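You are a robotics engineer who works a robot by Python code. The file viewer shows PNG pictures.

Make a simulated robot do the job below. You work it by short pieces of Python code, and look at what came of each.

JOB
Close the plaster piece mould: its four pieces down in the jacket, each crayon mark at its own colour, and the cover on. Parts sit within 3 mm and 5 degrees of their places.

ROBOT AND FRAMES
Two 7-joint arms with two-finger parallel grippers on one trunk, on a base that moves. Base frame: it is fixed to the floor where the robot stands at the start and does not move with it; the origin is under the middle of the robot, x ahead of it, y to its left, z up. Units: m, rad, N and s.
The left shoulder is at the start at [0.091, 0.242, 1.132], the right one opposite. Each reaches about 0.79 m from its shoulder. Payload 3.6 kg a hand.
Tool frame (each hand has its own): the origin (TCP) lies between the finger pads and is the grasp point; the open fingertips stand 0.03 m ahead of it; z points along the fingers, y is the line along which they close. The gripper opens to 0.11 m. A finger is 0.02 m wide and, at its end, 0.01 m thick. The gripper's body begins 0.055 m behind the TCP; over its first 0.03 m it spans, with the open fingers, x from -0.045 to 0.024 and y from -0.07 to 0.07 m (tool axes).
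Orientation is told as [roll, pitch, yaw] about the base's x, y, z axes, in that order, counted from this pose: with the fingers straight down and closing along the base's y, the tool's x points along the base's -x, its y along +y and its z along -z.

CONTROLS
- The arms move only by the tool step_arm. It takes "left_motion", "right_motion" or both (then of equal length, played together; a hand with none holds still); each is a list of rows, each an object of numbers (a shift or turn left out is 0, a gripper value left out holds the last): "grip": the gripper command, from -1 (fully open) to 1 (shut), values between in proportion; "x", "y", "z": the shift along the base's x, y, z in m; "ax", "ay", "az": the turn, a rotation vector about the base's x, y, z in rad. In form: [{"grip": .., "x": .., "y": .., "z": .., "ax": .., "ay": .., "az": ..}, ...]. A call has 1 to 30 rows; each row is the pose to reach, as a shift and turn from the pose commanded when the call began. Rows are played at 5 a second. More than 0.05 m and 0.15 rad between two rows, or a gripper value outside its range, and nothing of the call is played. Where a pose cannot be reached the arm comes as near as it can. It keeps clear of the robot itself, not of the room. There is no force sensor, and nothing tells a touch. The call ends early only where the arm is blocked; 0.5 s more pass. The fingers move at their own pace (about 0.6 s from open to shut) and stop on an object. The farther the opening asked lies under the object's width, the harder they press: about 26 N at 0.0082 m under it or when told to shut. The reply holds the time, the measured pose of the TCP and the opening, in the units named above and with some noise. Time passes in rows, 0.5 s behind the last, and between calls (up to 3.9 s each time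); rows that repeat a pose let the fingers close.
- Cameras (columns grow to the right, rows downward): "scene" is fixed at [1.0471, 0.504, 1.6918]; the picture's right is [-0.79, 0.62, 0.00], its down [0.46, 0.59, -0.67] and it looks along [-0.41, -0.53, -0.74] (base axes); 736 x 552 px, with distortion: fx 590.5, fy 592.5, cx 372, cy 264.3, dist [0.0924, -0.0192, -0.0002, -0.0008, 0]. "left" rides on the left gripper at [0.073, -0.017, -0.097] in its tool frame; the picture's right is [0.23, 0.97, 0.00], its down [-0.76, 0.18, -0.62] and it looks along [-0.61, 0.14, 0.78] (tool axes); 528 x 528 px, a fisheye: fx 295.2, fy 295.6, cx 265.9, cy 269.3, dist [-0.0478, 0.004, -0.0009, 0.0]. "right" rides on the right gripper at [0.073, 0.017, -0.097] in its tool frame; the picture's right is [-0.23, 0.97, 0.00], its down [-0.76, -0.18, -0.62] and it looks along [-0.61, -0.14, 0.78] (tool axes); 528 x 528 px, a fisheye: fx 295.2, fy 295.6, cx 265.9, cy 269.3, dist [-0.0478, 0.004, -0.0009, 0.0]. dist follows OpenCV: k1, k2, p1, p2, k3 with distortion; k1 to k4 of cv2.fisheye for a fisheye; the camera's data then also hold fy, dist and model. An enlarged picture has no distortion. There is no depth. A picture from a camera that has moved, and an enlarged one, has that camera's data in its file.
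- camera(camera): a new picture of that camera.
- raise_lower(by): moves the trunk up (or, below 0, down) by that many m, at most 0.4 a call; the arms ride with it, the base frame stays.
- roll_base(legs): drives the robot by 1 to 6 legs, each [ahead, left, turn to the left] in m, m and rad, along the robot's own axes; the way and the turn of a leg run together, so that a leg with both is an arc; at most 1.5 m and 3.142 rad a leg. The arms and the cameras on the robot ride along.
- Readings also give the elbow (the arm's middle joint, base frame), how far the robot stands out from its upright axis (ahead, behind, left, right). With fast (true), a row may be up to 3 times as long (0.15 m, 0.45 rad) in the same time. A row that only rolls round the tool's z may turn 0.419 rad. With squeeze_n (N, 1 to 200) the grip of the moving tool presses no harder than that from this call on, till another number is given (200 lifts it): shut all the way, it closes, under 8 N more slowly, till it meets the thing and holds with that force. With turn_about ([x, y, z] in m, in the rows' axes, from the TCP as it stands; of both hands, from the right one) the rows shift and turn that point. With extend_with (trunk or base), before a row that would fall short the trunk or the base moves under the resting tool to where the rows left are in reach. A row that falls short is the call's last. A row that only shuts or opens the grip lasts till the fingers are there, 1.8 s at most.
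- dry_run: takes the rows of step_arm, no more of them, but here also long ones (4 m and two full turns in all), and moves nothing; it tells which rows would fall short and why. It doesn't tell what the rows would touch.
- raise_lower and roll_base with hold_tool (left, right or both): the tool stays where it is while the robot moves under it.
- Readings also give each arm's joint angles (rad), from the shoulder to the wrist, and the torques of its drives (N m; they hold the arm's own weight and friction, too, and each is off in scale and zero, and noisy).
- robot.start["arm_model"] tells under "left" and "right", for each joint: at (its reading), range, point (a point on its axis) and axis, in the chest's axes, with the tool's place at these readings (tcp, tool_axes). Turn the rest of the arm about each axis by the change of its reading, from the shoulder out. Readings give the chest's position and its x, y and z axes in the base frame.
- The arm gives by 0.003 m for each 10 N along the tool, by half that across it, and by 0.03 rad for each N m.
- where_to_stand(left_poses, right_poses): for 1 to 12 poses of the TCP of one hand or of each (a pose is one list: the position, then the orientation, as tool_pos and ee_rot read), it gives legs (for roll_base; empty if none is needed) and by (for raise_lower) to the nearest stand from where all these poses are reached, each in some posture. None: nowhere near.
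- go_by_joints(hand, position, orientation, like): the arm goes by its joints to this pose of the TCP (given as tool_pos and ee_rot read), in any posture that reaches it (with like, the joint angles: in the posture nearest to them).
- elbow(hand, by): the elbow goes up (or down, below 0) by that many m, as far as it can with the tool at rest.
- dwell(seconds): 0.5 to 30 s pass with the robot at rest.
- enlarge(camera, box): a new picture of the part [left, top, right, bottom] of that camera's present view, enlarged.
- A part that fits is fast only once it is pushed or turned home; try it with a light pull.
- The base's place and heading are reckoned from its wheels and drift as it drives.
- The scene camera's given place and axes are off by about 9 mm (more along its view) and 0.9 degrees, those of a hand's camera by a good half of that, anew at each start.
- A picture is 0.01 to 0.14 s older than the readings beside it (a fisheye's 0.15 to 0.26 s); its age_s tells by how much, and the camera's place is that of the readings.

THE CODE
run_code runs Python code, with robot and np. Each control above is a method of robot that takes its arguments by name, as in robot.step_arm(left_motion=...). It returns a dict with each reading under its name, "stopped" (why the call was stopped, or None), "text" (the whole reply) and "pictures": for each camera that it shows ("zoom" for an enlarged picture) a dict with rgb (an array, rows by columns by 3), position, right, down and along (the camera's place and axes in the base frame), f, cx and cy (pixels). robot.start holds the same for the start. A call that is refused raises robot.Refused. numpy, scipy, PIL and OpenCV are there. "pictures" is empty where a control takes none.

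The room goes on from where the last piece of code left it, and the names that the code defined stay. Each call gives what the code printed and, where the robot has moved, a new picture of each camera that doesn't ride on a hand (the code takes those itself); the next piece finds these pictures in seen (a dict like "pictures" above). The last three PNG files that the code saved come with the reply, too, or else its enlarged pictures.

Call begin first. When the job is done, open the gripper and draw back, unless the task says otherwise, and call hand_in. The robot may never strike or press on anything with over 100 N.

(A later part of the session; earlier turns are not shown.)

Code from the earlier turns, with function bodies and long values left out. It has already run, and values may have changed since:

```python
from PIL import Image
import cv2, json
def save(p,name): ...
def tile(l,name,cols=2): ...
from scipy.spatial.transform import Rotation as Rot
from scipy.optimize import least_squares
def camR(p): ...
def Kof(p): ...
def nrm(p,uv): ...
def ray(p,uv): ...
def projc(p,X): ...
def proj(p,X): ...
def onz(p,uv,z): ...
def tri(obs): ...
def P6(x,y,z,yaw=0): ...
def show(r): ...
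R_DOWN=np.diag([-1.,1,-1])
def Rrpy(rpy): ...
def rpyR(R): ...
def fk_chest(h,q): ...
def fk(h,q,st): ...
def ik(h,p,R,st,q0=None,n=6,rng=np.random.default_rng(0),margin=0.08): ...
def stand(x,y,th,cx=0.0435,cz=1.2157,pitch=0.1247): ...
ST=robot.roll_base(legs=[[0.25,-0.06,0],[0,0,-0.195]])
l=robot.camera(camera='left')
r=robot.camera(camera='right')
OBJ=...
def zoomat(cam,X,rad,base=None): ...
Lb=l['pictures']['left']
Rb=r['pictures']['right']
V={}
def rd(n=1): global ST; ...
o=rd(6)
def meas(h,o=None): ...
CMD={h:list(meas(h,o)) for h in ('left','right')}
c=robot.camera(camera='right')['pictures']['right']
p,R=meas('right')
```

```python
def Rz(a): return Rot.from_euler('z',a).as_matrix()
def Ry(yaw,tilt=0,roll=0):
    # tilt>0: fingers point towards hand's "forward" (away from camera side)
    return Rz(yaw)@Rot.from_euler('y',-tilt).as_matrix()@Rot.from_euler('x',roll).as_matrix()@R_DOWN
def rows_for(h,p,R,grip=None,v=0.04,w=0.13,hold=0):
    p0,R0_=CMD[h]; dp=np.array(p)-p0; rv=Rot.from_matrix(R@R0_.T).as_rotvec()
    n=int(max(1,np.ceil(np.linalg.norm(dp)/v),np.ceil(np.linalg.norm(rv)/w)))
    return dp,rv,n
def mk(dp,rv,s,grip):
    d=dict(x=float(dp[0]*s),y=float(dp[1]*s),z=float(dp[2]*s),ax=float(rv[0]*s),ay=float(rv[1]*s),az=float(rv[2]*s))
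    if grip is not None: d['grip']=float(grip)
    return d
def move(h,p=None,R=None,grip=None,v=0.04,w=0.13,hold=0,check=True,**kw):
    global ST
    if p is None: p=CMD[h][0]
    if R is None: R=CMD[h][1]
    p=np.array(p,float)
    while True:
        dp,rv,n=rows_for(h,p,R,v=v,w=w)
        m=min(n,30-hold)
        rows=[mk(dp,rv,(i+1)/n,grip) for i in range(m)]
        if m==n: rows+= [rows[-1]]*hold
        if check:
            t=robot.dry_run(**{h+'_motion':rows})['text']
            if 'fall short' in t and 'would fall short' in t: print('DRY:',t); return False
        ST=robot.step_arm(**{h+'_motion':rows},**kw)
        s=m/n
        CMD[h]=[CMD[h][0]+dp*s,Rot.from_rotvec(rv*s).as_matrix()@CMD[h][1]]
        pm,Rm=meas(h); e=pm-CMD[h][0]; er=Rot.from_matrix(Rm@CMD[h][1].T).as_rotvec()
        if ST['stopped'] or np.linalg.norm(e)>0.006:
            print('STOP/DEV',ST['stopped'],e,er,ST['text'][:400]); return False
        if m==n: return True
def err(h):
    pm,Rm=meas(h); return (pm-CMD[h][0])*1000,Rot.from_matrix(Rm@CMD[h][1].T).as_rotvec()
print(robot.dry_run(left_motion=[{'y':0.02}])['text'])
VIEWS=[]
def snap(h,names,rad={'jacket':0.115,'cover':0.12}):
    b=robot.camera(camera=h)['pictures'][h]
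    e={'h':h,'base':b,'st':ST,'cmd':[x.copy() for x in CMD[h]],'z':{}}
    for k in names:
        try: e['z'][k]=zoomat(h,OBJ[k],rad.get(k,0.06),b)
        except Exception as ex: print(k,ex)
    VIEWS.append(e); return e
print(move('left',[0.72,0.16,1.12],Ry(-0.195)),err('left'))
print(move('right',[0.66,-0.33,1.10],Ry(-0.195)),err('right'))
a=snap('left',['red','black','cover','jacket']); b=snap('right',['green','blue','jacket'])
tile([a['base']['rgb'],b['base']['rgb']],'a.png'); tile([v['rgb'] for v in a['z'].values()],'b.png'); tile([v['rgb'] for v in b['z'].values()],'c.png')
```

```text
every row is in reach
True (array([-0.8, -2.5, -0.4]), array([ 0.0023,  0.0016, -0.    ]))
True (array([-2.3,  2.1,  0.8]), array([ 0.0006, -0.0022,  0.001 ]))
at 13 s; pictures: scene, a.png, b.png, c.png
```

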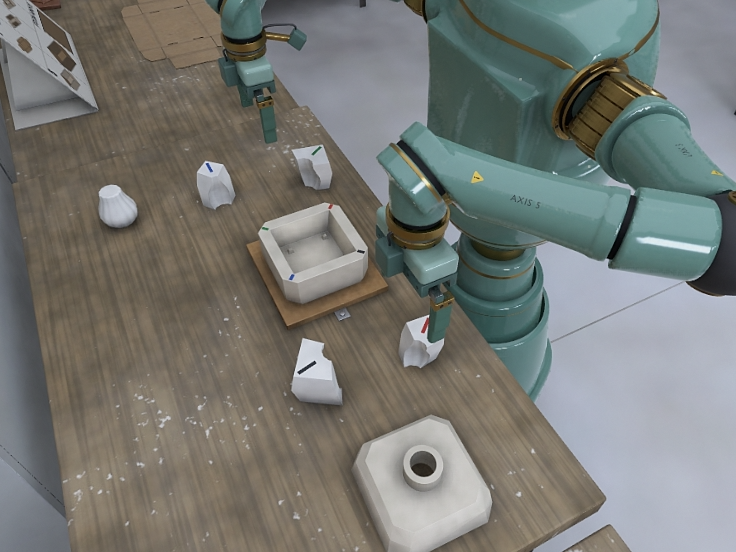

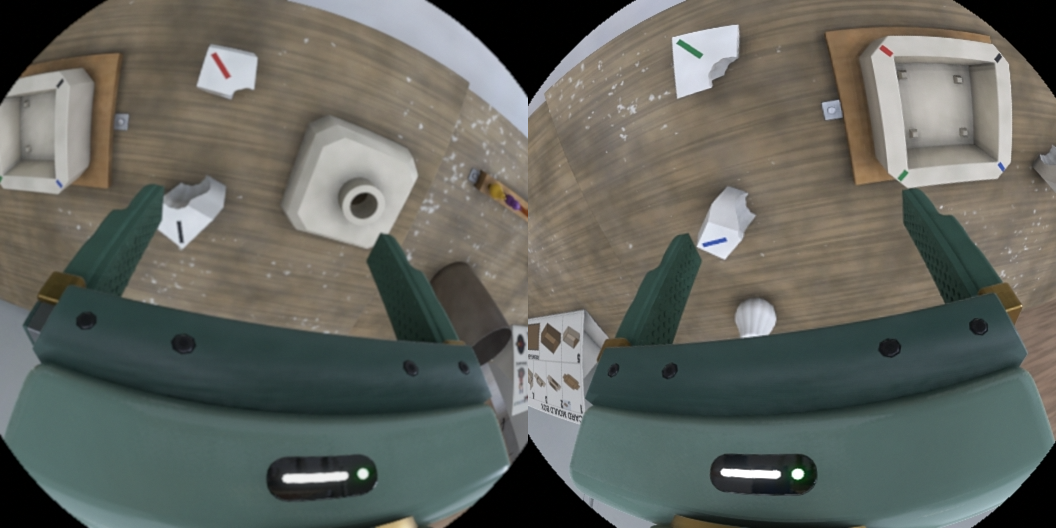

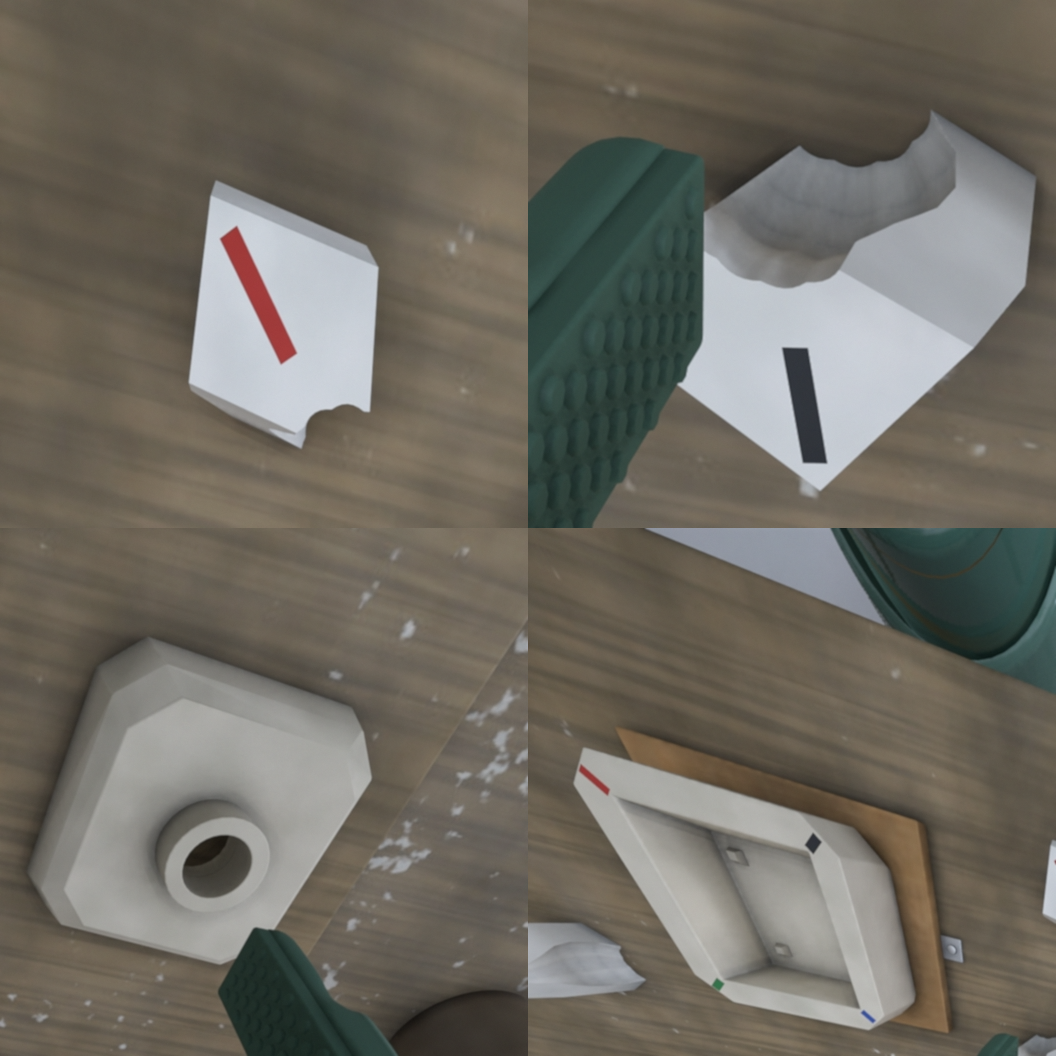

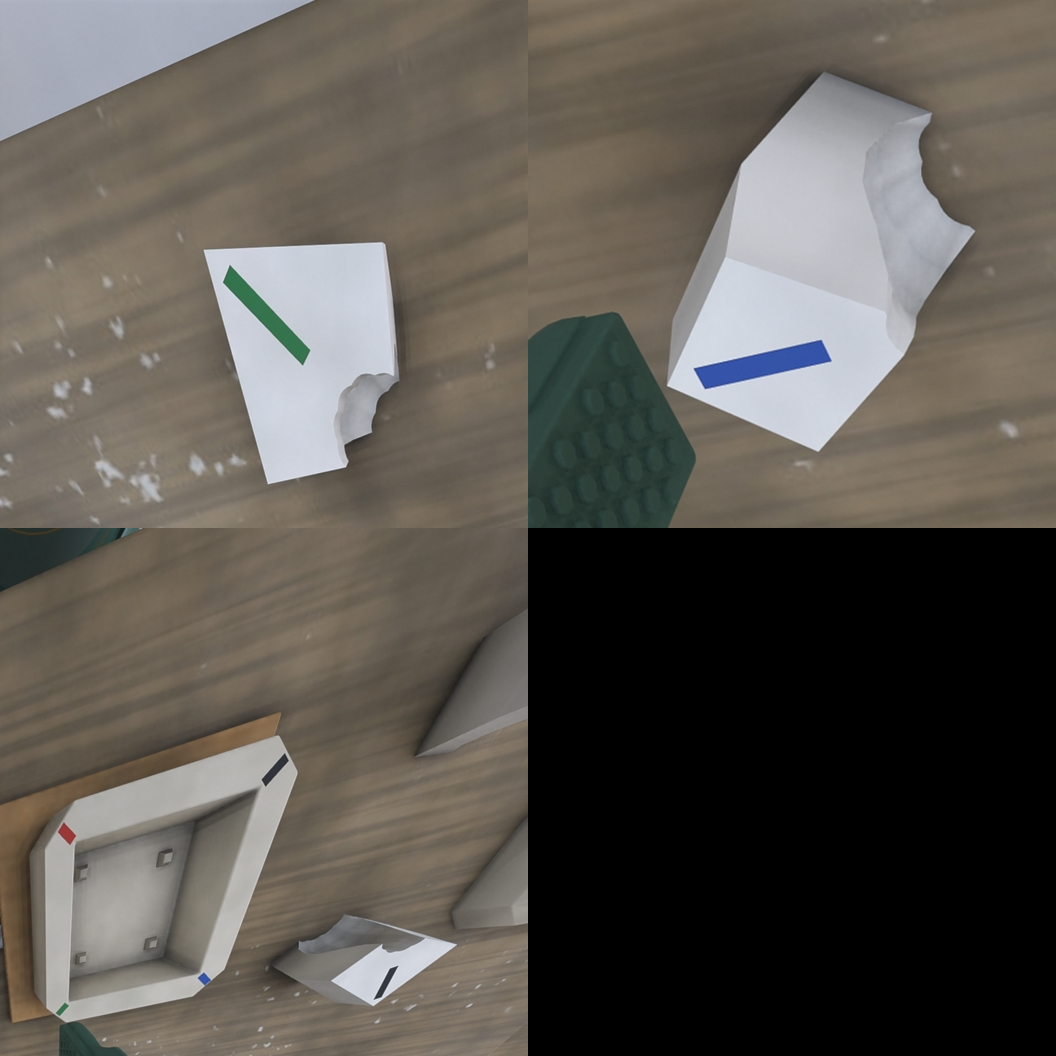

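```python
print(move('right',[0.62,-0.50,1.10],Ry(-0.195)),err('right'))
snap('right',['green','blue'])
seq=[([0.86,0.07,1.05],-0.195,0,['red','black']),
([0.80,0.13,1.05],0.7,0,['red','black','cover']),
([0.70,-0.13,1.05],-0.195,0,['jacket','black']),
([0.70,-0.16,1.05],-1.0,0,['jacket','red']),
([0.66,-0.14,1.06],-1.8,0,['jacket']),
([0.72,0.04,1.06],-1.8,0,['jacket','red','black']),
([0.70,0.06,1.06],-2.7,0,['jacket','red','black']),
([0.64,-0.10,1.08],-3.3,0,['jacket','red']),
]
for p,yaw,t,n in seq:
    ok=move('left',p,Ry(yaw,t),hold=2); print(ok,err('left'),ST['left_joint angles'],ST['chest position'])
    if not ok: break
    snap('left',n)
tile([v['base']['rgb'] for v in VIEWS[-8:]],'a.png',4)
```

```text
DRY: right hand would fall short: row 5 (row 5: joint 3, 7 at its end (1 is at the shoulder); short by 0.008 m and 0.0 rad; another posture of the arm reaches the last pose; with extend_with the robot looks for a place from which the rows are in reach)
False (array([-2.3,  2.1,  0.8]), array([ 0.0006, -0.0022,  0.001 ]))
True (array([-0.6, -3.5, -0.6]), array([ 0.0027,  0.0035, -0.    ])) [1.902, 0.628, -1.834, 1.349, 2.321, -1.78, 1.244] [0.2984, -0.0675, 1.2162]
red -1 is not a number from 0 to 528
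True (array([ 0.2, -1.5, -1.2]), array([-0.0008, -0.0006, -0.001 ])) [2.089, 0.878, -2.037, 1.714, 2.299, -1.656, 2.149] [0.2986, -0.0676, 1.2162]
True (array([-1.4, -2.6,  0.2]), array([ 0.0043,  0.0012, -0.002 ])) [1.967, 0.232, -1.819, 1.66, 2.32, -1.644, 1.861] [0.2984, -0.0679, 1.2162]
True (array([-0.5,  1.3,  0.1]), array([ 0.0019, -0.0011, -0.002 ])) [1.838, 0.168, -1.665, 1.564, 2.285, -1.82, 1.147] [0.2985, -0.0676, 1.2162]
True (array([ 0.3,  0.2, -0.7]), array([ 0.0029,  0.0034, -0.004 ])) [1.77, 0.236, -1.538, 1.761, 2.299, -1.965, 0.562] [0.2985, -0.0677, 1.2162]
True (array([-1.1, -1.6, -0.8]), array([ 0.0005,  0.0019, -0.002 ])) [1.71, 0.785, -1.463, 1.981, 2.328, -2.066, 0.29] [0.2994, -0.0692, 1.214]
True (array([ 0.3, -1.5,  0.7]), array([ 0.0001,  0.0022, -0.004 ])) [1.58, 0.852, -1.299, 2.082, 2.381, -2.213, -0.503] [0.2995, -0.0688, 1.214]
STOP/DEV None [-0.0015 -0.0032 -0.0052] [ 0.0033 -0.0046  0.0008] time_s: 28.3
left_tool_pos: [0.6385, -0.1032, 1.0748]
left_ee_rot: [-0.004, 0.004, 2.984]
left_width: 0.1099
left_joint angles: [1.616, 0.314, -1.312, 1.944, 2.423, -2.297, -0.644]
left_joint torques: [10.7, -0.77, 7.68, 0.46, 0.18, 0.13, 0.06]
left_elbow: [0.6765, 0.1762, 1.1978]
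right_tool_pos: [0.6583, -0.3282, 1.101]
right_ee_rot: [-0.001, -0.004, -0.194]
right_width: 0.1097
right_joint angles
False (array([-1.5, -3.2, -5.2]), array([ 0.0033, -0.0046,  0.0008])) [1.616, 0.314, -1.312, 1.944, 2.423, -2.297, -0.644] [0.2987, -0.0689, 1.215]
at 28 s; pictures: scene
```

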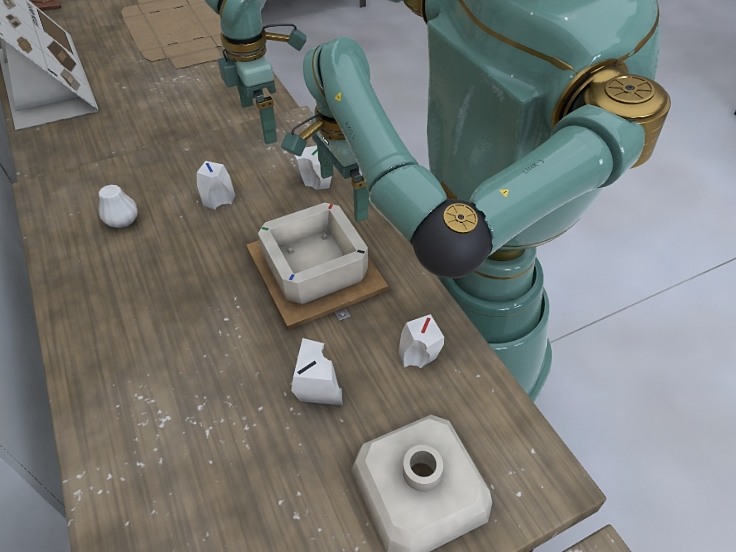

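```python
rd(1); print(err('left'),err('right'),ST['right_joint angles'])
snap('left',['jacket','red'])
def tile(l,name,cols=2,maxw=1500):
    h=max(a.shape[0] for a in l); w=max(a.shape[1] for a in l)
    rows=(len(l)+cols-1)//cols
    o=np.zeros((h*rows,w*cols,3),np.uint8)
    for i,a in enumerate(l):
        o[(i//cols)*h:(i//cols)*h+a.shape[0],(i%cols)*w:(i%cols)*w+a.shape[1]]=a
    s=min(1,maxw/o.shape[1],maxw/o.shape[0])
    if s<1: o=cv2.resize(o,None,fx=s,fy=s,interpolation=cv2.INTER_AREA)
    Image.fromarray(o).save(name)
tile([v['base']['rgb'] for v in VIEWS[-8:]],'a.png',4)
tile([v['z'][k]['rgb'] for v in VIEWS[-8:] for k in v['z'] if k in('red','black')][:9],'b.png',3)
```

```text
(array([-1.5, -3.4, -5.3]), array([ 0.0013, -0.0043,  0.0028])) (array([-1.7,  1.3,  0.8]), array([ 0.0006, -0.0022,  0.001 ])) [1.997, 0.759, -1.696, 1.909, -1.96, 1.92, -2.623]
at 29 s; pictures: scene, a.png, b.png
```

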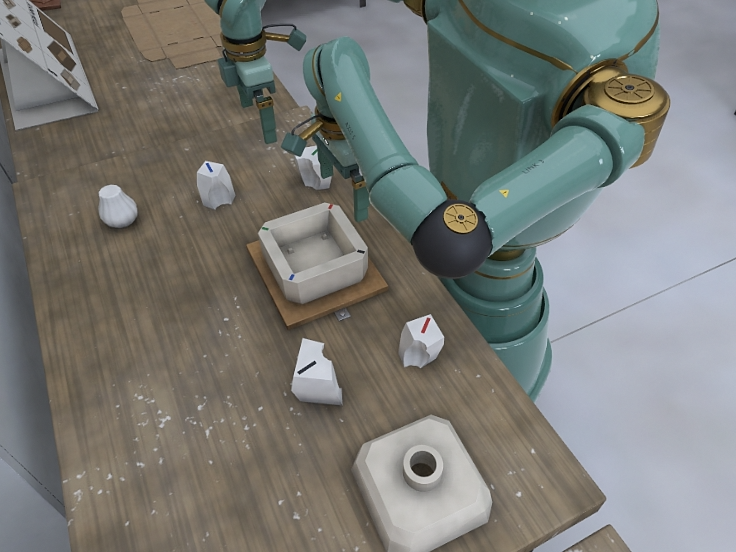

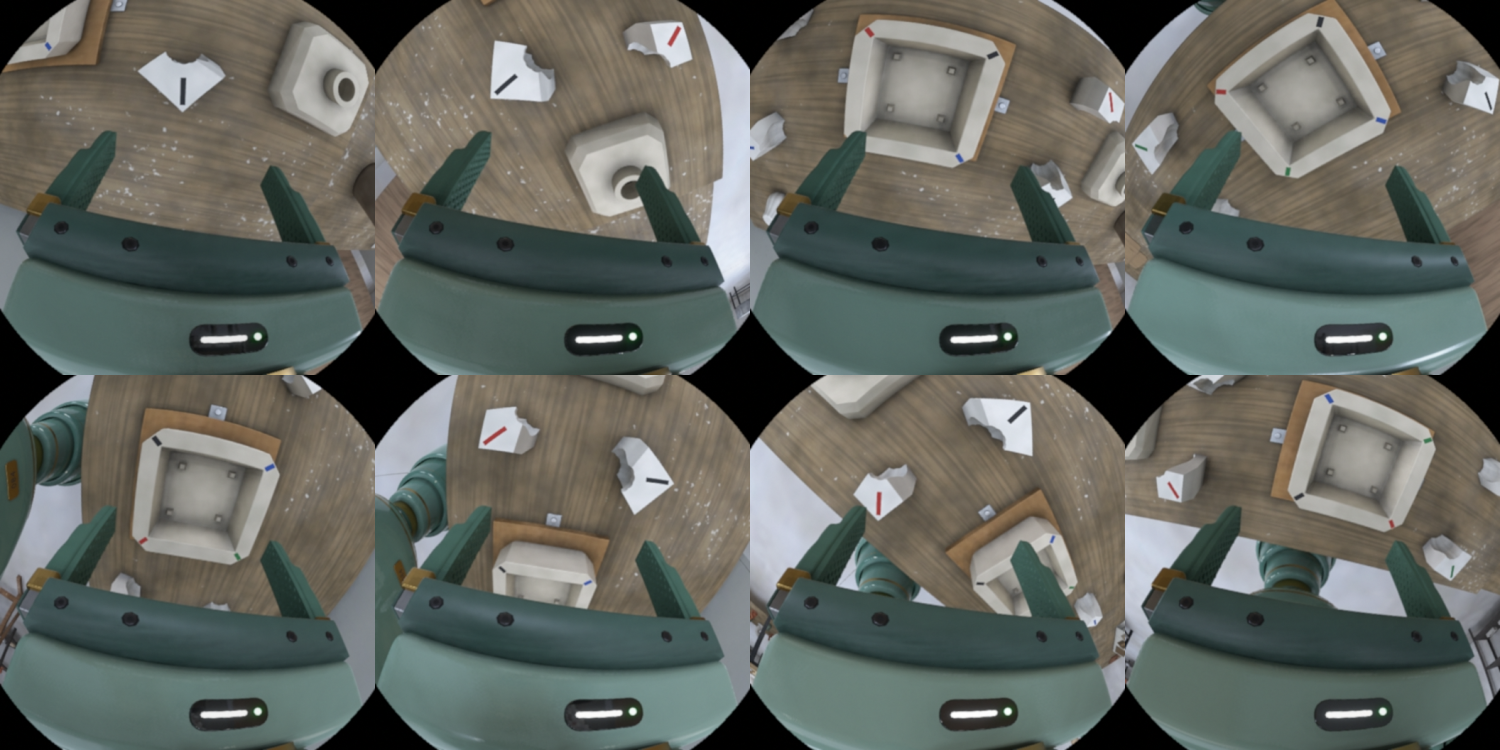

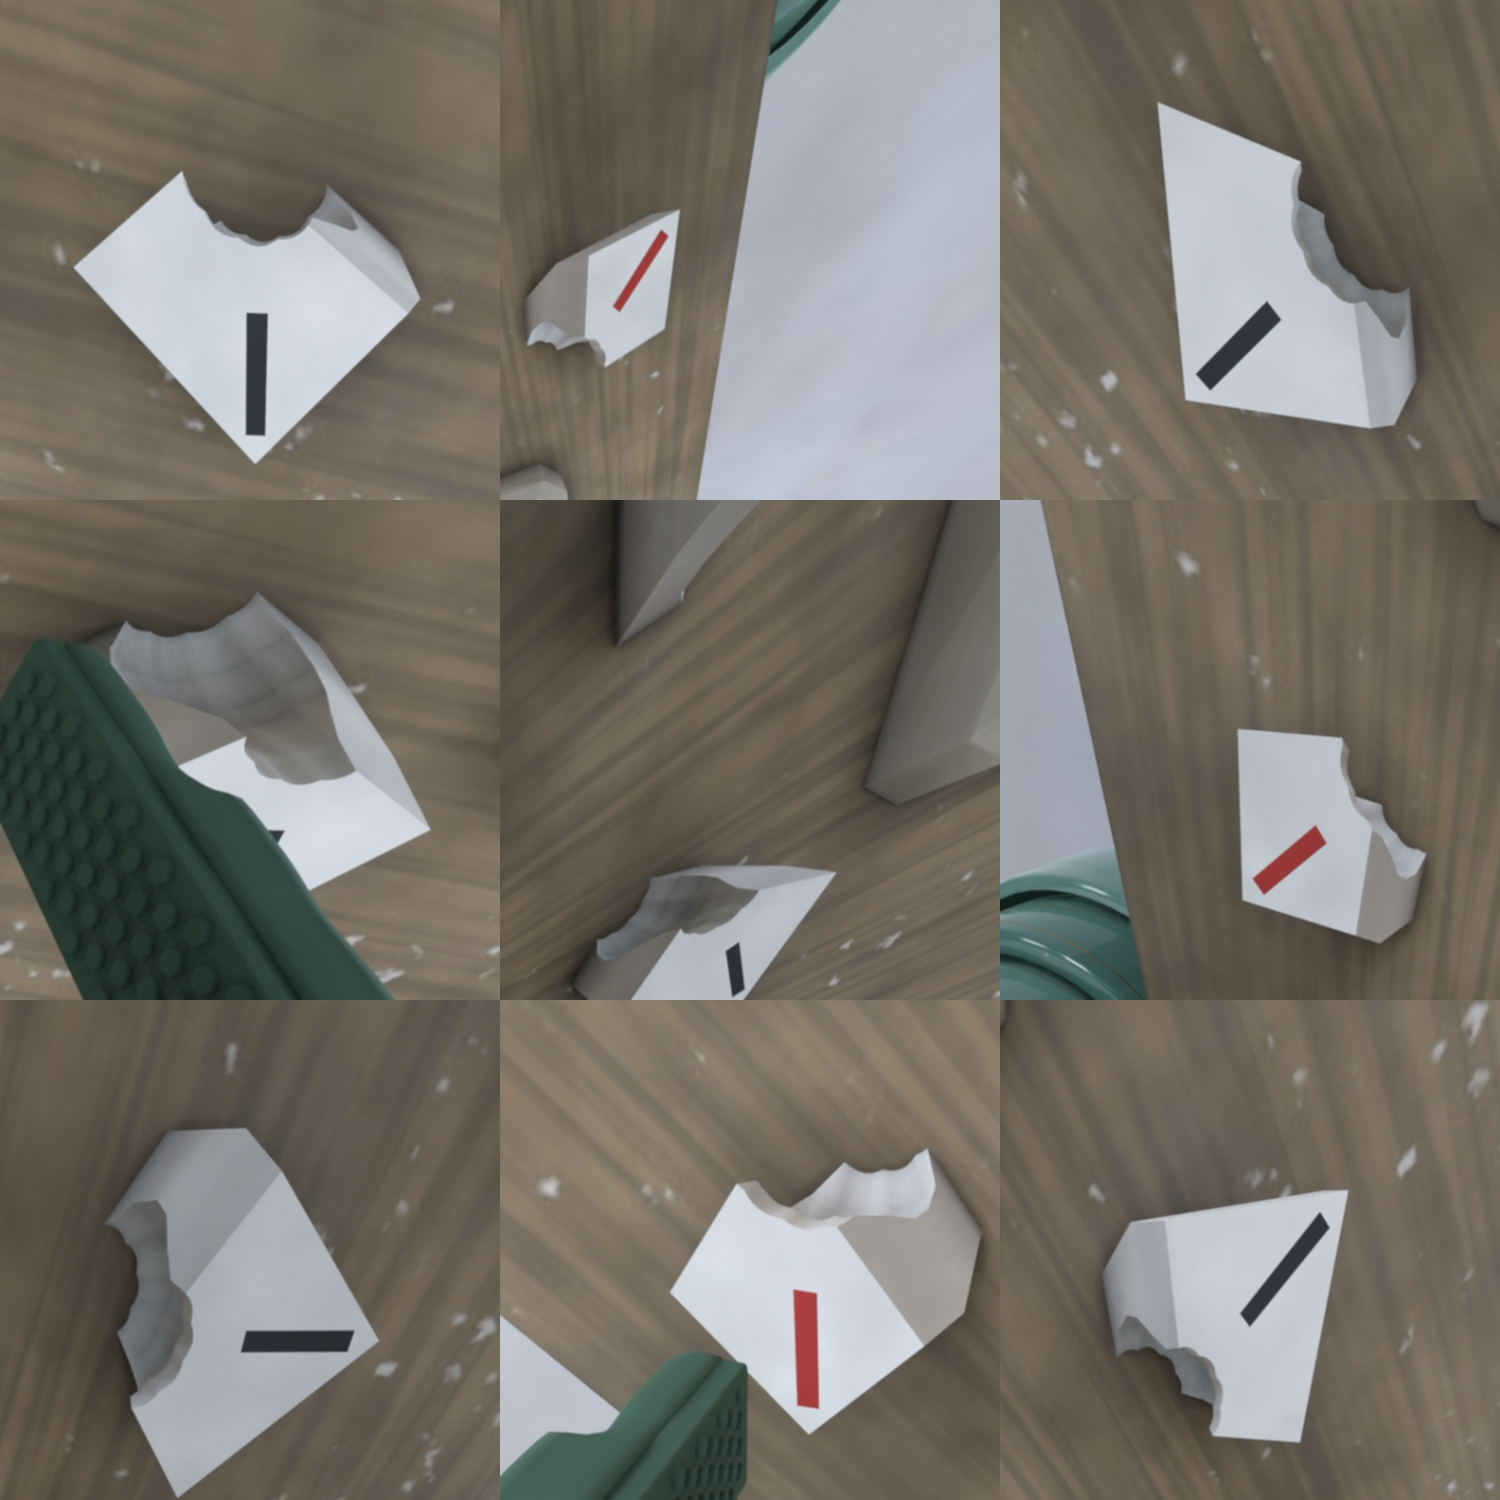

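```python
seq=[([0.66,-0.02,1.08],-1.8,0.3,['jacket','red','black']),
([0.66,-0.10,1.07],-0.6,0.35,['jacket']),
([0.74,-0.08,1.07],-0.3,-0.3,['jacket']),
([0.68,0.12,1.05],-0.3,0,['red','black']),
([0.82,0.26,1.07],-0.195,0,['cover','black']),
([0.76,0.28,1.08],-1.3,0,['cover','black','red']),
([0.62,0.25,1.12],-0.195,0,['cover']),
]
for p,yaw,t,n in seq:
    ok=move('left',p,Ry(yaw,t),hold=2); print(ok,err('left'),ST['left_joint angles'],ST['chest position'])
    if not ok: break
    snap('left',n)
tile([v['base']['rgb'] for v in VIEWS[-7:]],'a.png',4)
```

```text
True (array([-0.7,  0.5, -2.4]), array([0.0014, 0.0016, 0.0034])) [1.602, 0.789, -1.304, 2.149, 2.258, -1.792, 0.319] [0.2982, -0.0682, 1.216]
True (array([-1.1,  0.1, -0.6]), array([ 0.0023, -0.0016,  0.    ])) [1.864, 0.459, -1.621, 2.162, 1.89, -1.703, 1.847] [0.2981, -0.0681, 1.216]
True (array([-3.1, -0.4,  0. ]), array([-0.0046,  0.0046,  0.0038])) [1.913, 0.291, -1.766, 1.368, 2.731, -2.04, 1.628] [0.2985, -0.0687, 1.2122]
True (array([-0.9,  0.8,  1.3]), array([-0.0018, -0.0026, -0.004 ])) [1.888, 1.094, -1.702, 2.222, 2.267, -1.88, 1.613] [0.2964, -0.0678, 1.2182]
True (array([ 3. ,  0.7, -0.7]), array([-0.0037,  0.0017,  0.004 ])) [1.838, 1.133, -1.632, 1.539, 2.306, -2.016, 1.079] [0.2965, -0.0683, 1.2182]
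True (array([-0.6,  0.9, -2. ]), array([ 0.004 , -0.0031, -0.001 ])) [1.747, 1.337, -1.464, 1.819, 2.354, -2.133, 0.115] [0.2968, -0.0681, 1.2182]
True (array([ 0.3, -0.9, -0.4]), array([ 0.0004, -0.0031, -0.006 ])) [1.93, 1.581, -1.426, 2.349, 2.702, -2.328, 1.66] [0.2969, -0.0682, 1.2181]
at 45 s; pictures: scene, a.png
```

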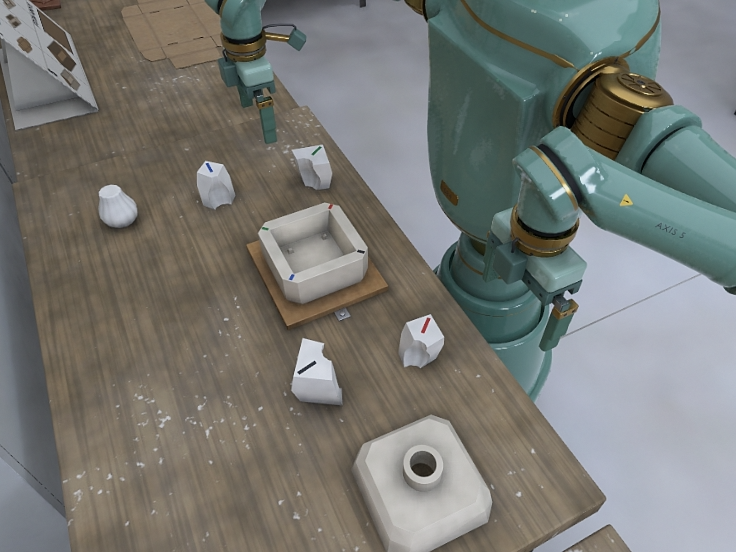

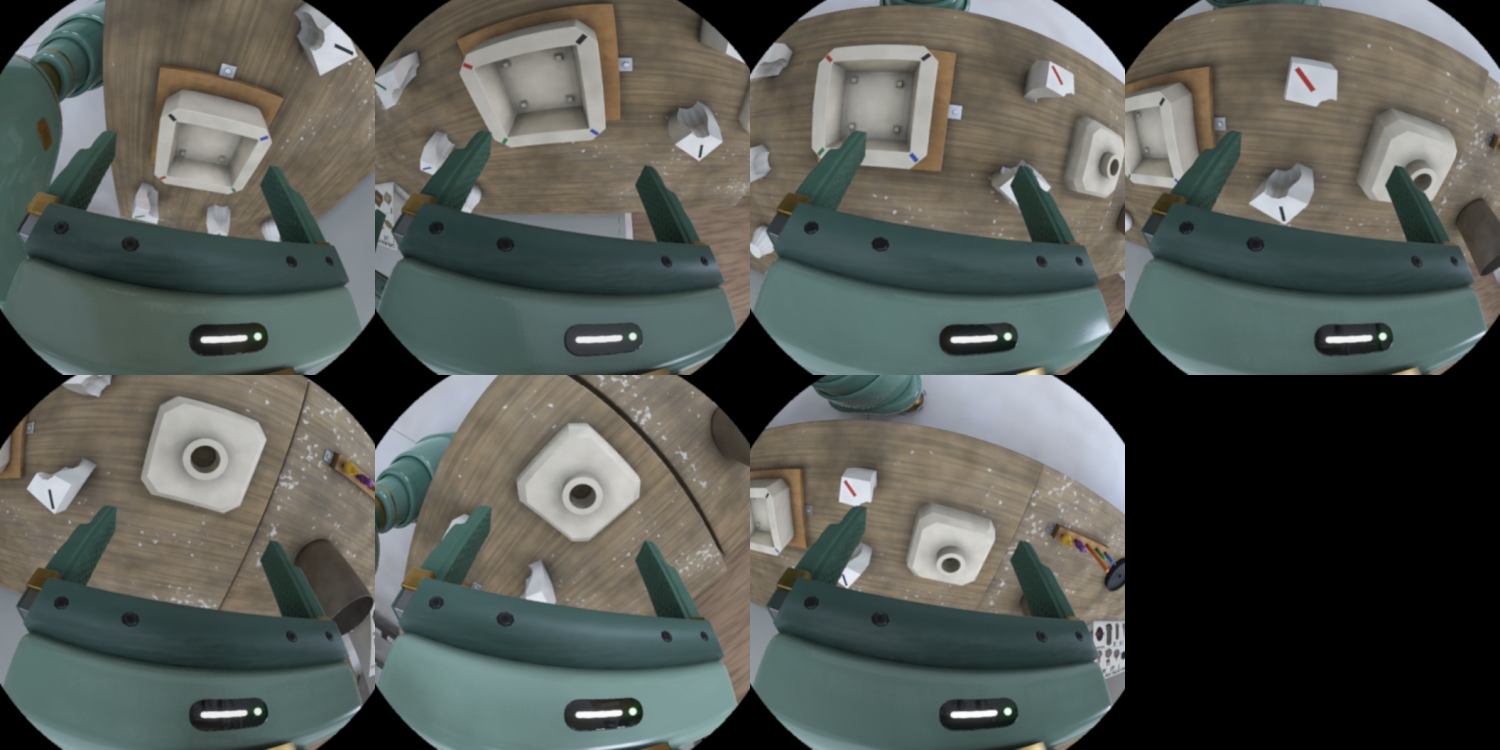

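```python
seq=[([0.70,-0.17,1.05],-0.195,0,['jacket']),
([0.68,-0.19,1.06],0.4,0,['jacket']),
([0.68,-0.20,1.06],-1.2,0,['jacket','green','blue']),
([0.62,-0.20,1.08],-2.4,0,['jacket','green']),
([0.58,-0.33,1.05],-2.2,0,['green']),
([0.58,-0.37,1.05],-0.8,0,['green','blue']),
([0.72,-0.46,1.05],-1.2,0,['blue']),
([0.66,-0.42,1.07],-2.6,0,['blue','green']),
([0.66,-0.28,1.07],-1.4,0.3,['jacket','blue','green']),
([0.74,-0.22,1.07],-0.6,-0.3,['jacket']),
([0.66,-0.22,1.07],-0.2,0.3,['jacket']),
([0.78,-0.42,1.05],-0.5,0,['blue']),
]
n0=len(VIEWS)
for p,yaw,t,n in seq:
    ok=move('right',p,Ry(yaw,t),hold=2); print(ok,err('right'),ST['right_joint angles'],ST['chest position'])
    if not ok: break
    snap('right',n)
tile([v['base']['rgb'] for v in VIEWS[n0:]],'a.png',4)
```

```text
True (array([-4.5,  1.7,  1.4]), array([-0.0014, -0.0018,  0.001 ])) [1.833, 0.272, -1.655, 1.656, -2.021, 1.834, -2.342] [0.2982, -0.0689, 1.216]
True (array([-1.3,  1.2,  0.9]), array([-0.0007, -0.0035,  0.002 ])) [1.906, 0.353, -1.707, 1.765, -1.941, 1.775, -2.899] [0.2986, -0.0685, 1.216]
True (array([ 0.1, -0.2,  0.2]), array([-0.   , -0.   , -0.004])) [1.768, 0.391, -1.548, 1.773, -2.135, 1.963, -1.391] [0.2976, -0.0674, 1.2175]
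True (array([0. , 1.6, 1.3]), array([ 0.   ,  0.   , -0.002])) [1.672, 0.436, -1.349, 2.014, -2.283, 2.213, -0.134] [0.298, -0.0681, 1.2147]
True (array([-1.6, -2.6,  0.7]), array([ 0.0002, -0.0014, -0.    ])) [1.641, 0.935, -1.405, 2.262, -2.224, 2.079, -0.515] [0.2979, -0.0683, 1.2147]
True (array([-0.3, -0.8,  0.5]), array([ 0.0014, -0.0028,  0.    ])) [1.815, 1.058, -1.606, 2.236, -2.11, 1.932, -1.983] [0.298, -0.0681, 1.2147]
True (array([-2.6, -1.8,  4.4]), array([0.0006, 0.0013, 0.002 ])) [1.812, 0.86, -1.648, 1.531, -2.121, 1.934, -2.096] [0.2977, -0.0681, 1.2148]
True (array([-1.1,  0.4, -0.1]), array([-0.0021, -0.0024, -0.004 ])) [1.66, 0.956, -1.386, 1.857, -2.288, 2.145, -0.574] [0.2968, -0.0681, 1.2173]
True (array([ 0.1,  1. , -0.1]), array([-0.0071, -0.0002, -0.0013])) [1.913, 0.489, -1.709, 1.925, -2.306, 2.162, -1.281] [0.2968, -0.0677, 1.2173]
True (array([-2.4,  1.1,  1.1]), array([-0.0004,  0.0027, -0.0014])) [1.799, 0.298, -1.611, 1.264, -1.855, 2.028, -2.431] [0.2983, -0.0671, 1.2143]
True (array([-0.1,  0.9,  0.4]), array([-0.0002, -0.001 , -0.001 ])) [1.897, 0.501, -1.648, 2.094, -2.281, 1.826, -2.108] [0.298, -0.0672, 1.2139]
True (array([-2.5, -1.2,  2.3]), array([-0.0035,  0.0019, -0.003 ])) [1.864, 0.614, -1.768, 1.257, -1.993, 1.843, -2.791] [0.2979, -0.0671, 1.2139]
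at 71 s; pictures: scene, a.png
```

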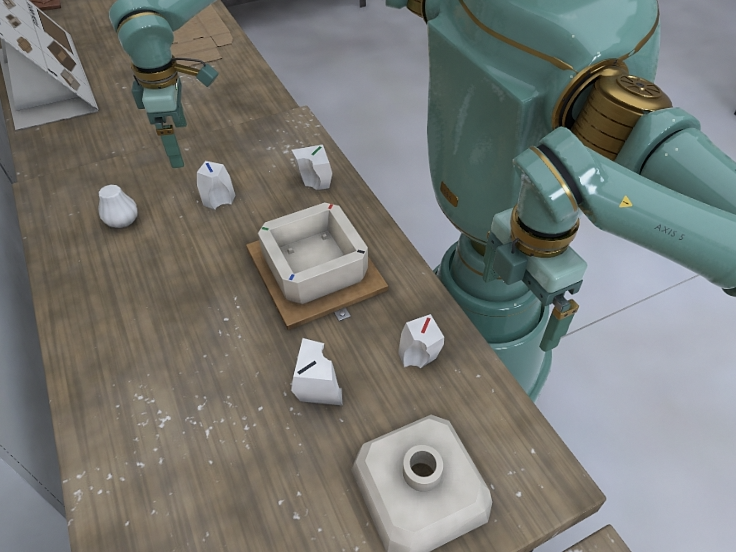

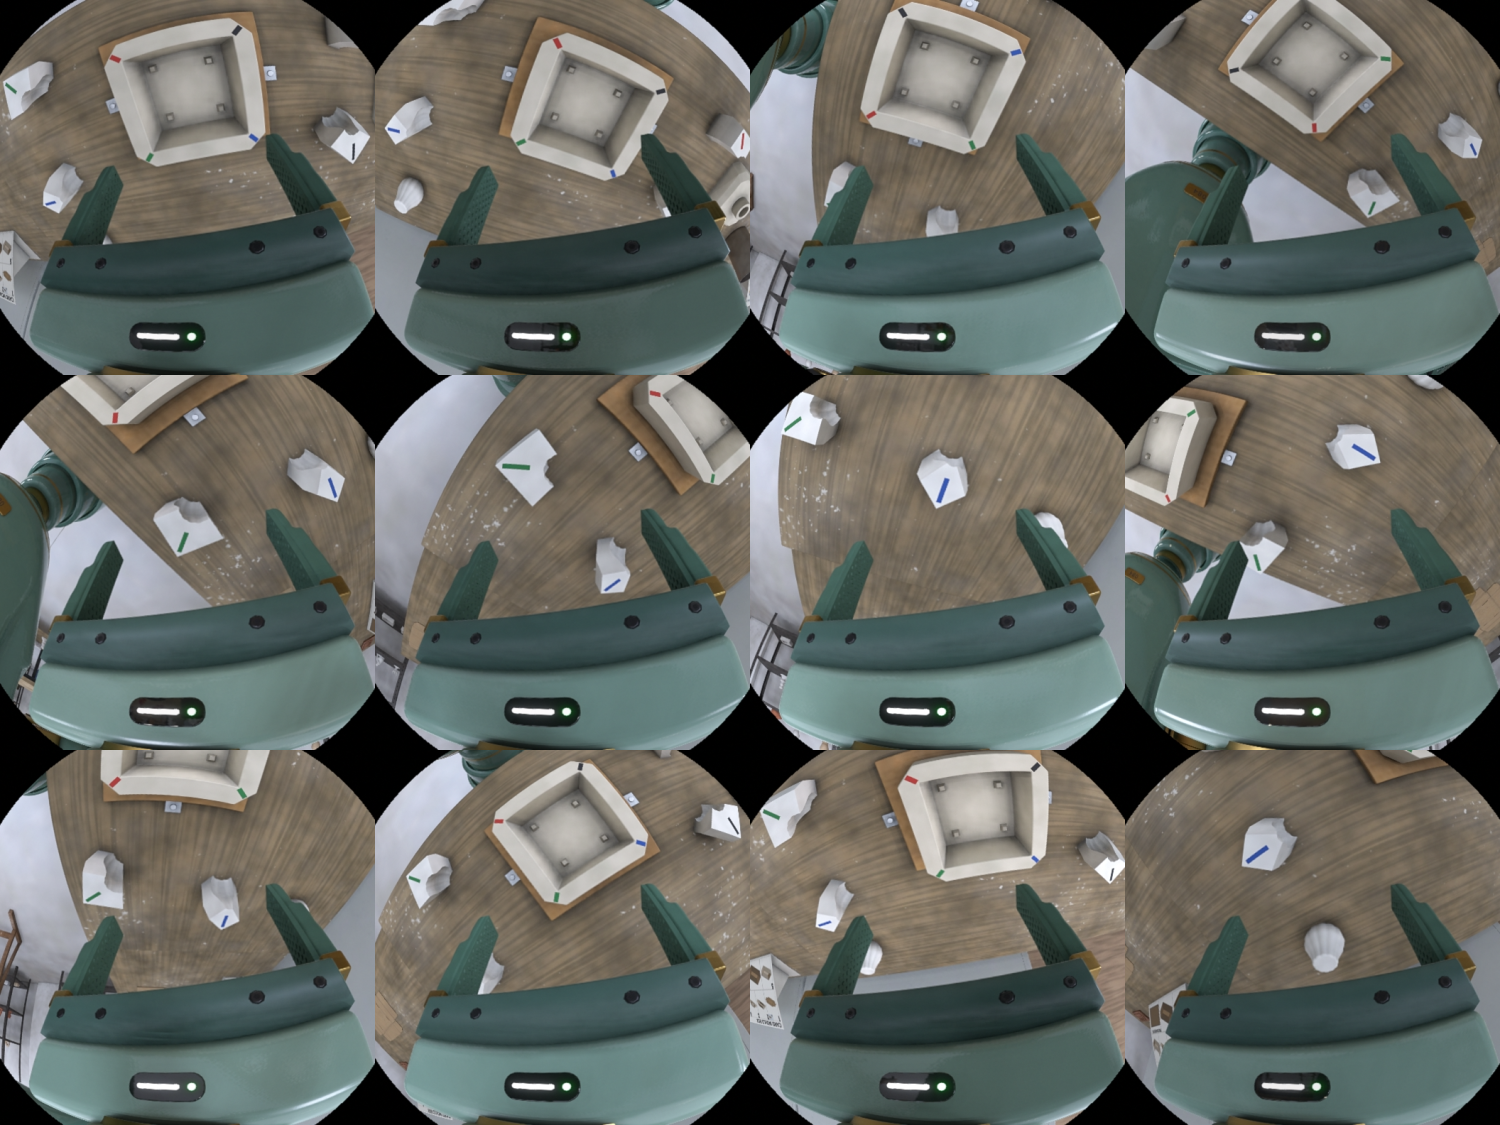

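```python
def rectify(p,c,half,res,z=None,yaw=0):
    n=int(round(2*half/res)); g=(np.arange(n)-(n-1)/2)*res
    # image: up = +x, left = +y  (as seen from above, robot at bottom)
    U,Vv=np.meshgrid(g,g); d=np.stack([-Vv,-U,0*U],-1).reshape(-1,3)@Rz(yaw).T
    X=d+np.array([c[0],c[1],c[2] if z is None else z])
    Xc=(X-p['position'])@camR(p); uv=projc(p,Xc); uv[Xc[:,2]<(0.01 if p.get('model')!='fisheye' else -1)]=-10
    im=cv2.remap(p['rgb'],uv[:,0].reshape(n,n).astype(np.float32),uv[:,1].reshape(n,n).astype(np.float32),cv2.INTER_LINEAR,borderValue=(0,0,0))
    H,W=p['rgb'].shape[:2]
    valid=((uv[:,0]>0)&(uv[:,0]<W-1)&(uv[:,1]>0)&(uv[:,1]<H-1)).reshape(n,n)
    return im,X.reshape(n,n,3),valid
def colmask(im,col):
    f=im.astype(float); r,g,b=f[...,0],f[...,1],f[...,2]
    if col=='red': return (r>1.55*g)&(r>1.5*b)&(r>70)
    if col=='green': return (g>1.35*r)&(g>1.15*b)&(g>60)
    if col=='blue': return (b>1.6*r)&(b>1.3*g)&(b>70)
    if col=='black': return (f.max(-1)<115)&(b>=r-2)&(g<b+3)
MK={'Jred':('jacket','red',[0.591,-0.2095,0.917]),'Jblack':('jacket','black',[0.6134,-0.0793,0.917]),
 'Jblue':('jacket','blue',[0.745,-0.103,0.917]),'Jgreen':('jacket','green',[0.722,-0.235,0.917]),
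 'red':('red','red',[0.630,0.113,0.917]),'black':('black','black',[0.828,0.062,0.917]),'green':('green','green',[0.51,-0.369,0.917]),'blue':('blue','blue',[0.717,-0.458,0.917])}
def findmark(p,col,c,half=0.04,res=0.0003):
    im,X,valid=rectify(p,c,half,res)
    m=(colmask(im,col)&valid).astype(np.uint8)
    n,lab,stt,cen=cv2.connectedComponentsWithStats(m)
    best=None
    gray=im.astype(float).min(-1)
    for i in range(1,n):
        A=stt[i,4]*res*res*1e6
        if A<25 or A>260: continue
        mi=(lab==i).astype(np.uint8)
        d1=cv2.dilate(mi,np.ones((9,9),np.uint8)); d2=cv2.dilate(mi,np.ones((13,13),np.uint8))
        ring=(d2>0)&(d1==0)
        if not valid[d2>0].all() or d2[0].any() or d2[-1].any() or d2[:,0].any() or d2[:,-1].any(): continue
        bg=np.median(gray[ring]); 
        if bg<125 or np.mean(gray[ring]<0.6*bg)>0.12: continue
        fg=np.percentile(gray[mi>0],30)
        mm=((gray<(bg+fg)/2)&(cv2.dilate(mi,np.ones((5,5),np.uint8))>0))
        P=X[mm]; cc=P.mean(0); ev,evec=np.linalg.eigh(np.cov(P[:,:2].T))
        cand=dict(c=cc,A=mm.sum()*res*res*1e6,L=np.sqrt(12*ev[1]),W=np.sqrt(12*ev[0]),dir=evec[:,1])
        if best is None or np.linalg.norm(cc-c)<np.linalg.norm(best['c']-c): best=cand
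    return best
def collect(views):
    OBS=[]
    for i,e in enumerate(views):
        for k,(o,col,c) in MK.items():
            for src,p in ([('z',e['z'][o])] if o in e['z'] else [])+[('b',e['base'])]:
                f=findmark(p,col,np.array(c))
                if f:
                    d=(f['c']-p['position'])@camR(p); OBS.append(dict(i=i,k=k,src=src,d=d/np.linalg.norm(d),f=f)); break
    return OBS
OBS=collect(VIEWS)
for k in MK:
    o=[x for x in OBS if x['k']==k]; C=np.array([x['f']['c'] for x in o])
    print(k,len(o),sum(x['src']=='z' for x in o),C.mean(0),C.std(0),np.round([x['f']['L']*1000 for x in o],1), np.median([x['f']['W'] for x in o]))
print([(np.round((e['base']['position']-z['position'])*1000,2)) for e in VIEWS[:4] for z in e['z'].values()])
```

```text
Jred 19 8 [ 0.5956 -0.2101  0.917 ] [0.0019 0.0028 0.    ] [13.  12.7 12.8 13.1 12.9 13.3 10.4 12.9 12.3 12.8 12.8 13.  12.9 12.8 12.9 12.3 12.9 12.9 12.9] 0.005769713411795088
Jblack 20 10 [ 0.6215 -0.0798  0.917 ] [0.0019 0.0039 0.    ] [12.4 12.6 12.6 12.8 12.5 12.9 13.  12.9 12.7 13.  13.  12.7 12.1 10.7 12.9 12.7 12.9 12.7 12.8 13.1] 0.005668285344223612
Jblue 18 13 [ 0.7533 -0.1061  0.917 ] [0.0025 0.0037 0.    ] [12.1 12.6 12.6 11.8 12.5 12.7 12.8 13.  13.  12.9 12.9 12.5 12.5 12.9 12.5 12.7 13.  13. ] 0.005647898438030139
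Jgreen 19 14 [ 0.7271 -0.2376  0.917 ] [0.0022 0.0037 0.    ] [12.6 12.5 12.3 12.7 12.7 13.  12.9 13.3 12.7 12.6 12.7 12.8 12.7 12.7 12.3 12.6 12.6 12.3 12.1] 0.005606498306271609
red 10 6 [0.6359 0.1115 0.917 ] [0.0025 0.0022 0.    ] [32.  31.9 28.9 31.9 32.2 32.1 29.4 32.3 30.1 29. ] 0.005716150165345565
black 14 8 [0.831  0.0585 0.917 ] [0.0026 0.0024 0.    ] [32.5 32.1 31.8 30.  32.3 32.2 31.8 29.2 32.7 31.9 28.4 30.7 30.9 29.8] 0.005768801147384078
green 12 7 [ 0.5178 -0.3702  0.917 ] [0.0019 0.0013 0.    ] [32.  32.  28.5 30.  31.7 31.7 31.9 30.8 31.9 31.4 29.7 30.9] 0.0059156254835653
blue 12 7 [ 0.7201 -0.4582  0.917 ] [0.0019 0.002  0.    ] [31.8 31.8 28.9 30.5 30.5 31.1 31.5 31.9 32.1 31.3 29.4 31.9] 0.005947474532549344
[array([0., 0., 0.]), array([0., 0., 0.]), array([0., 0., 0.]), array([0., 0., 0.]), array([0., 0., 0.]), array([0., 0., 0.]), array([0., 0., 0.]), array([0., 0., 0.]), array([0., 0., 0.]), array([0., 0., 0.])]
at 71 s; pictures: none, as the robot has not moved
```

```python
keys=list(MK)
def applyd(R,t,d): return R@Rot.from_rotvec(d[3:]).as_matrix(), t+R@d[:3]
from scipy.sparse import lil_matrix
def BA(OBS,views,sp=0.0008,sr=0.002):
    nv=len(views); hi={'left':0,'right':1}
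    Rs=[camR(e['base']) for e in views]; ts=[np.array(e['base']['position']) for e in views]
    x0=np.r_[np.zeros(12),np.array([MK[k][2] for k in keys]).ravel(),np.zeros(6*nv)]
    def unpack(x): return x[:12].reshape(2,6),x[12:36].reshape(8,3),x[36:].reshape(nv,6)
    def poses(x):
        D,P,N=unpack(x); return [applyd(*applyd(Rs[i],ts[i],N[i]),D[hi[views[i]['h']]]) for i in range(nv)]
    def f(x):
        D,P,N=unpack(x); ps=poses(x); r=[]
        for o in OBS:
            R,t=ps[o['i']]; v=R.T@(P[keys.index(o['k'])]-t); v/=np.linalg.norm(v)
            r.append((v-o['d'])/(0.0005 if o['src']=='z' else 0.001))
        return np.r_[np.ravel(r),(N/np.array([sp]*3+[sr]*3)).ravel(),(D/np.array([0.005]*3+[0.012]*3)).ravel()]
    s=least_squares(f,x0,loss='soft_l1',x_scale=0.001)
    D,P,N=unpack(s.x); cov=np.linalg.inv(s.jac.T@s.jac); sd=np.sqrt(np.diag(cov))
    print('rms',np.sqrt(np.mean(s.fun[:3*len(OBS)]**2)),'N',N.std(0)); print(D); print(sd[:12].reshape(2,6)); print(P); print(sd[12:36].reshape(8,3))
    return D,P,N,poses(s.x)
D,PM,N,PS=BA(OBS,VIEWS)
print(N*1000)
```

```text
rms 0.36798837600071 N [0.0008 0.0005 0.0007 0.0006 0.0019 0.0021]
[[-0.0041  0.0021  0.0023  0.0056  0.0036 -0.0022]
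 [ 0.0001  0.0009 -0.0009 -0.0065 -0.0039 -0.0052]]
[[0.0003 0.001  0.0011 0.0012 0.0013 0.0012]
 [0.0004 0.001  0.0011 0.0013 0.0014 0.0013]]
[[ 0.596  -0.2107  0.9217]
 [ 0.6219 -0.0811  0.9216]
 [ 0.7515 -0.1069  0.9214]
 [ 0.7257 -0.2366  0.9213]
 [ 0.6363  0.1095  0.9184]
 [ 0.8299  0.0566  0.9181]
 [ 0.5174 -0.3724  0.9184]
 [ 0.7209 -0.4607  0.918 ]]
[[0.0003 0.0003 0.0014]
 [0.0003 0.0003 0.0014]
 [0.0003 0.0003 0.0014]
 [0.0004 0.0004 0.0014]
 [0.0004 0.0004 0.0014]
 [0.0004 0.0004 0.0014]
 [0.0005 0.0005 0.0014]
 [0.0005 0.0006 0.0014]]
[[-0.9665 -0.3763  0.1267  0.2585 -0.6115  0.6382]
 [-1.1941 -0.3668  0.3436  0.0797 -0.5522  1.4372]
 [-0.9513 -0.1422  0.3471  0.4025 -1.235   1.4478]
 [ 0.0715  0.3138 -0.0284 -0.2194  0.2926 -0.643 ]
 [-0.2308 -0.1943 -0.4166  0.5626  0.1278 -0.6491]
 [ 0.1551 -0.2725 -0.5195  0.3841 -1.1262  3.0235]
 [ 0.0174  0.431   1.1991 -0.3122  0.4007 -1.3671]
 [ 0.2142  0.3239 -0.7787 -0.1785  3.1029 -3.3168]
 [ 0.8588 -1.3497 -1.0811 -0.6512 -0.1008 -0.0951]
 [-0.3024  0.5899  0.5448 -1.2635  1.5099 -7.3191]
 [ 0.2399  0.2901  1.9712  0.0007 -2.0302  0.5407]
 [-0.2938 -0.1342 -0.2949  0.3112 -6.5957  2.4822]
 [ 0.1155  0.0309  0.4078  0.6932  1.5118  0.1576]
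 [-0.2883  0.4587 -0.0804 -0.5456  0.3889  0.933 ]
 [-0.4738 -0.0579  1.6043  0.2195 -0.5341  0.065 ]
 [-0.0971 -0.3632 -0.2252  0.6629 -0.4309  0.369 ]
 [ 0.     -0.     -0.     -0.     -0.      0.    ]
 [ 1.6471 -0.103  -0.4663  0.0741  0.818   0.2506]
 [ 3.0459  0.4417  0.8381 -0.9671 -2.1485 -0.5893]
 [ 1.2313  0.5172 -0.2354 -0.7614  0.685   2.108 ]
 [-0.0771 -0.3815  0.3039  0.7969  0.0318 -0.0304]
 [ 0.0714  0.4032 -0.0996  0.9961  2.8245 -1.1432]
 [ 0.1562  0.2765 -0.3685  0.2947  1.6799  0.49  ]
 [ 0.0286 -0.5323 -1.6661  0.0695 -0.181   2.448 ]
 [-0.0565 -0.4978 -0.3302  1.1156  0.1987 -1.0423]
 [ 0.2103 -1.6161  0.0668 -0.0609  4.588  -4.8085]
 [-0.4337  0.5381 -0.5618 -0.7788 -0.3168 -1.3473]
 [-0.3619  0.3405  0.0008 -0.5737 -0.0033 -1.8173]
 [ 0.9425 -0.0306  0.7994 -0.3475 -2.9257  1.5295]
 [-0.4491  0.2647 -0.0079 -0.3432 -0.5585 -0.3482]]
at 71 s; pictures: none, as the robot has not moved
```

```python
def withpose(p,R,t):
    q=dict(p); q['position']=np.array(t); q['right'],q['down'],q['along']=R[:,0],R[:,1],R[:,2]; return q
HI={'left':0,'right':1}
def cal(p,h): return withpose(p,*applyd(camR(p),np.array(p['position']),D[HI[h]]))
for e,(R,t) in zip(VIEWS,PS):
    e['cb']=withpose(e['base'],R,t); e['cz']={k:withpose(z,R,t) for k,z in e['z'].items()}
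ZT=0.918
MP={k:PM[i] for i,k in enumerate(keys)}
for k in ('red','black','green','blue'):
    print(k,[(o['i'],VIEWS[o['i']]['cb']['position'].round(2).tolist()) for o in OBS if o['k']==k and o['src']=='z'])
def grid(im,c,half,res,step=0.01):
    im=im.copy(); n=im.shape[0]
    for s in np.arange(-int(half/step),int(half/step)+1):
        u=int(round((n-1)/2+s*step/res))
        cv2.line(im,(u,0),(u,6),(255,255,0),1); cv2.line(im,(0,u),(6,u),(255,255,0),1)
    return im
CEN={'red':[0.645,0.12],'black':[0.815,0.057],'green':[0.532,-0.365],'blue':[0.722,-0.45]}
ims=[]
for k in CEN:
    st=[rectify(VIEWS[o['i']]['cz'][k],CEN[k]+[ZT],0.06,0.0002)[0] for o in OBS if o['k']==k and o['src']=='z']
    st=np.array(st).astype(float); 
    ims.append(np.median(st,0).astype(np.uint8))
tile(ims,'a.png')
```

```text
red [(0, [0.65, 0.15, 1.22]), (4, [0.76, 0.07, 1.15]), (8, [0.71, 0.11, 1.16]), (9, [0.75, 0.11, 1.16]), (10, [0.71, -0.09, 1.17]), (14, [0.61, 0.12, 1.15])]
black [(0, [0.65, 0.15, 1.22]), (3, [0.79, 0.06, 1.15]), (4, [0.76, 0.07, 1.15]), (8, [0.71, 0.11, 1.16]), (9, [0.75, 0.11, 1.16]), (11, [0.66, 0.08, 1.15]), (14, [0.61, 0.12, 1.15]), (15, [0.75, 0.25, 1.17])]
green [(1, [0.59, -0.3, 1.2]), (2, [0.59, -0.3, 1.2]), (21, [0.68, -0.16, 1.18]), (22, [0.63, -0.28, 1.15]), (23, [0.54, -0.31, 1.15]), (25, [0.73, -0.4, 1.17]), (26, [0.66, -0.18, 1.14])]
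blue [(1, [0.59, -0.3, 1.2]), (2, [0.59, -0.3, 1.2]), (23, [0.54, -0.31, 1.15]), (24, [0.71, -0.39, 1.15]), (25, [0.73, -0.4, 1.17]), (26, [0.66, -0.18, 1.14]), (29, [0.72, -0.37, 1.15])]
at 71 s; pictures: a.png
```

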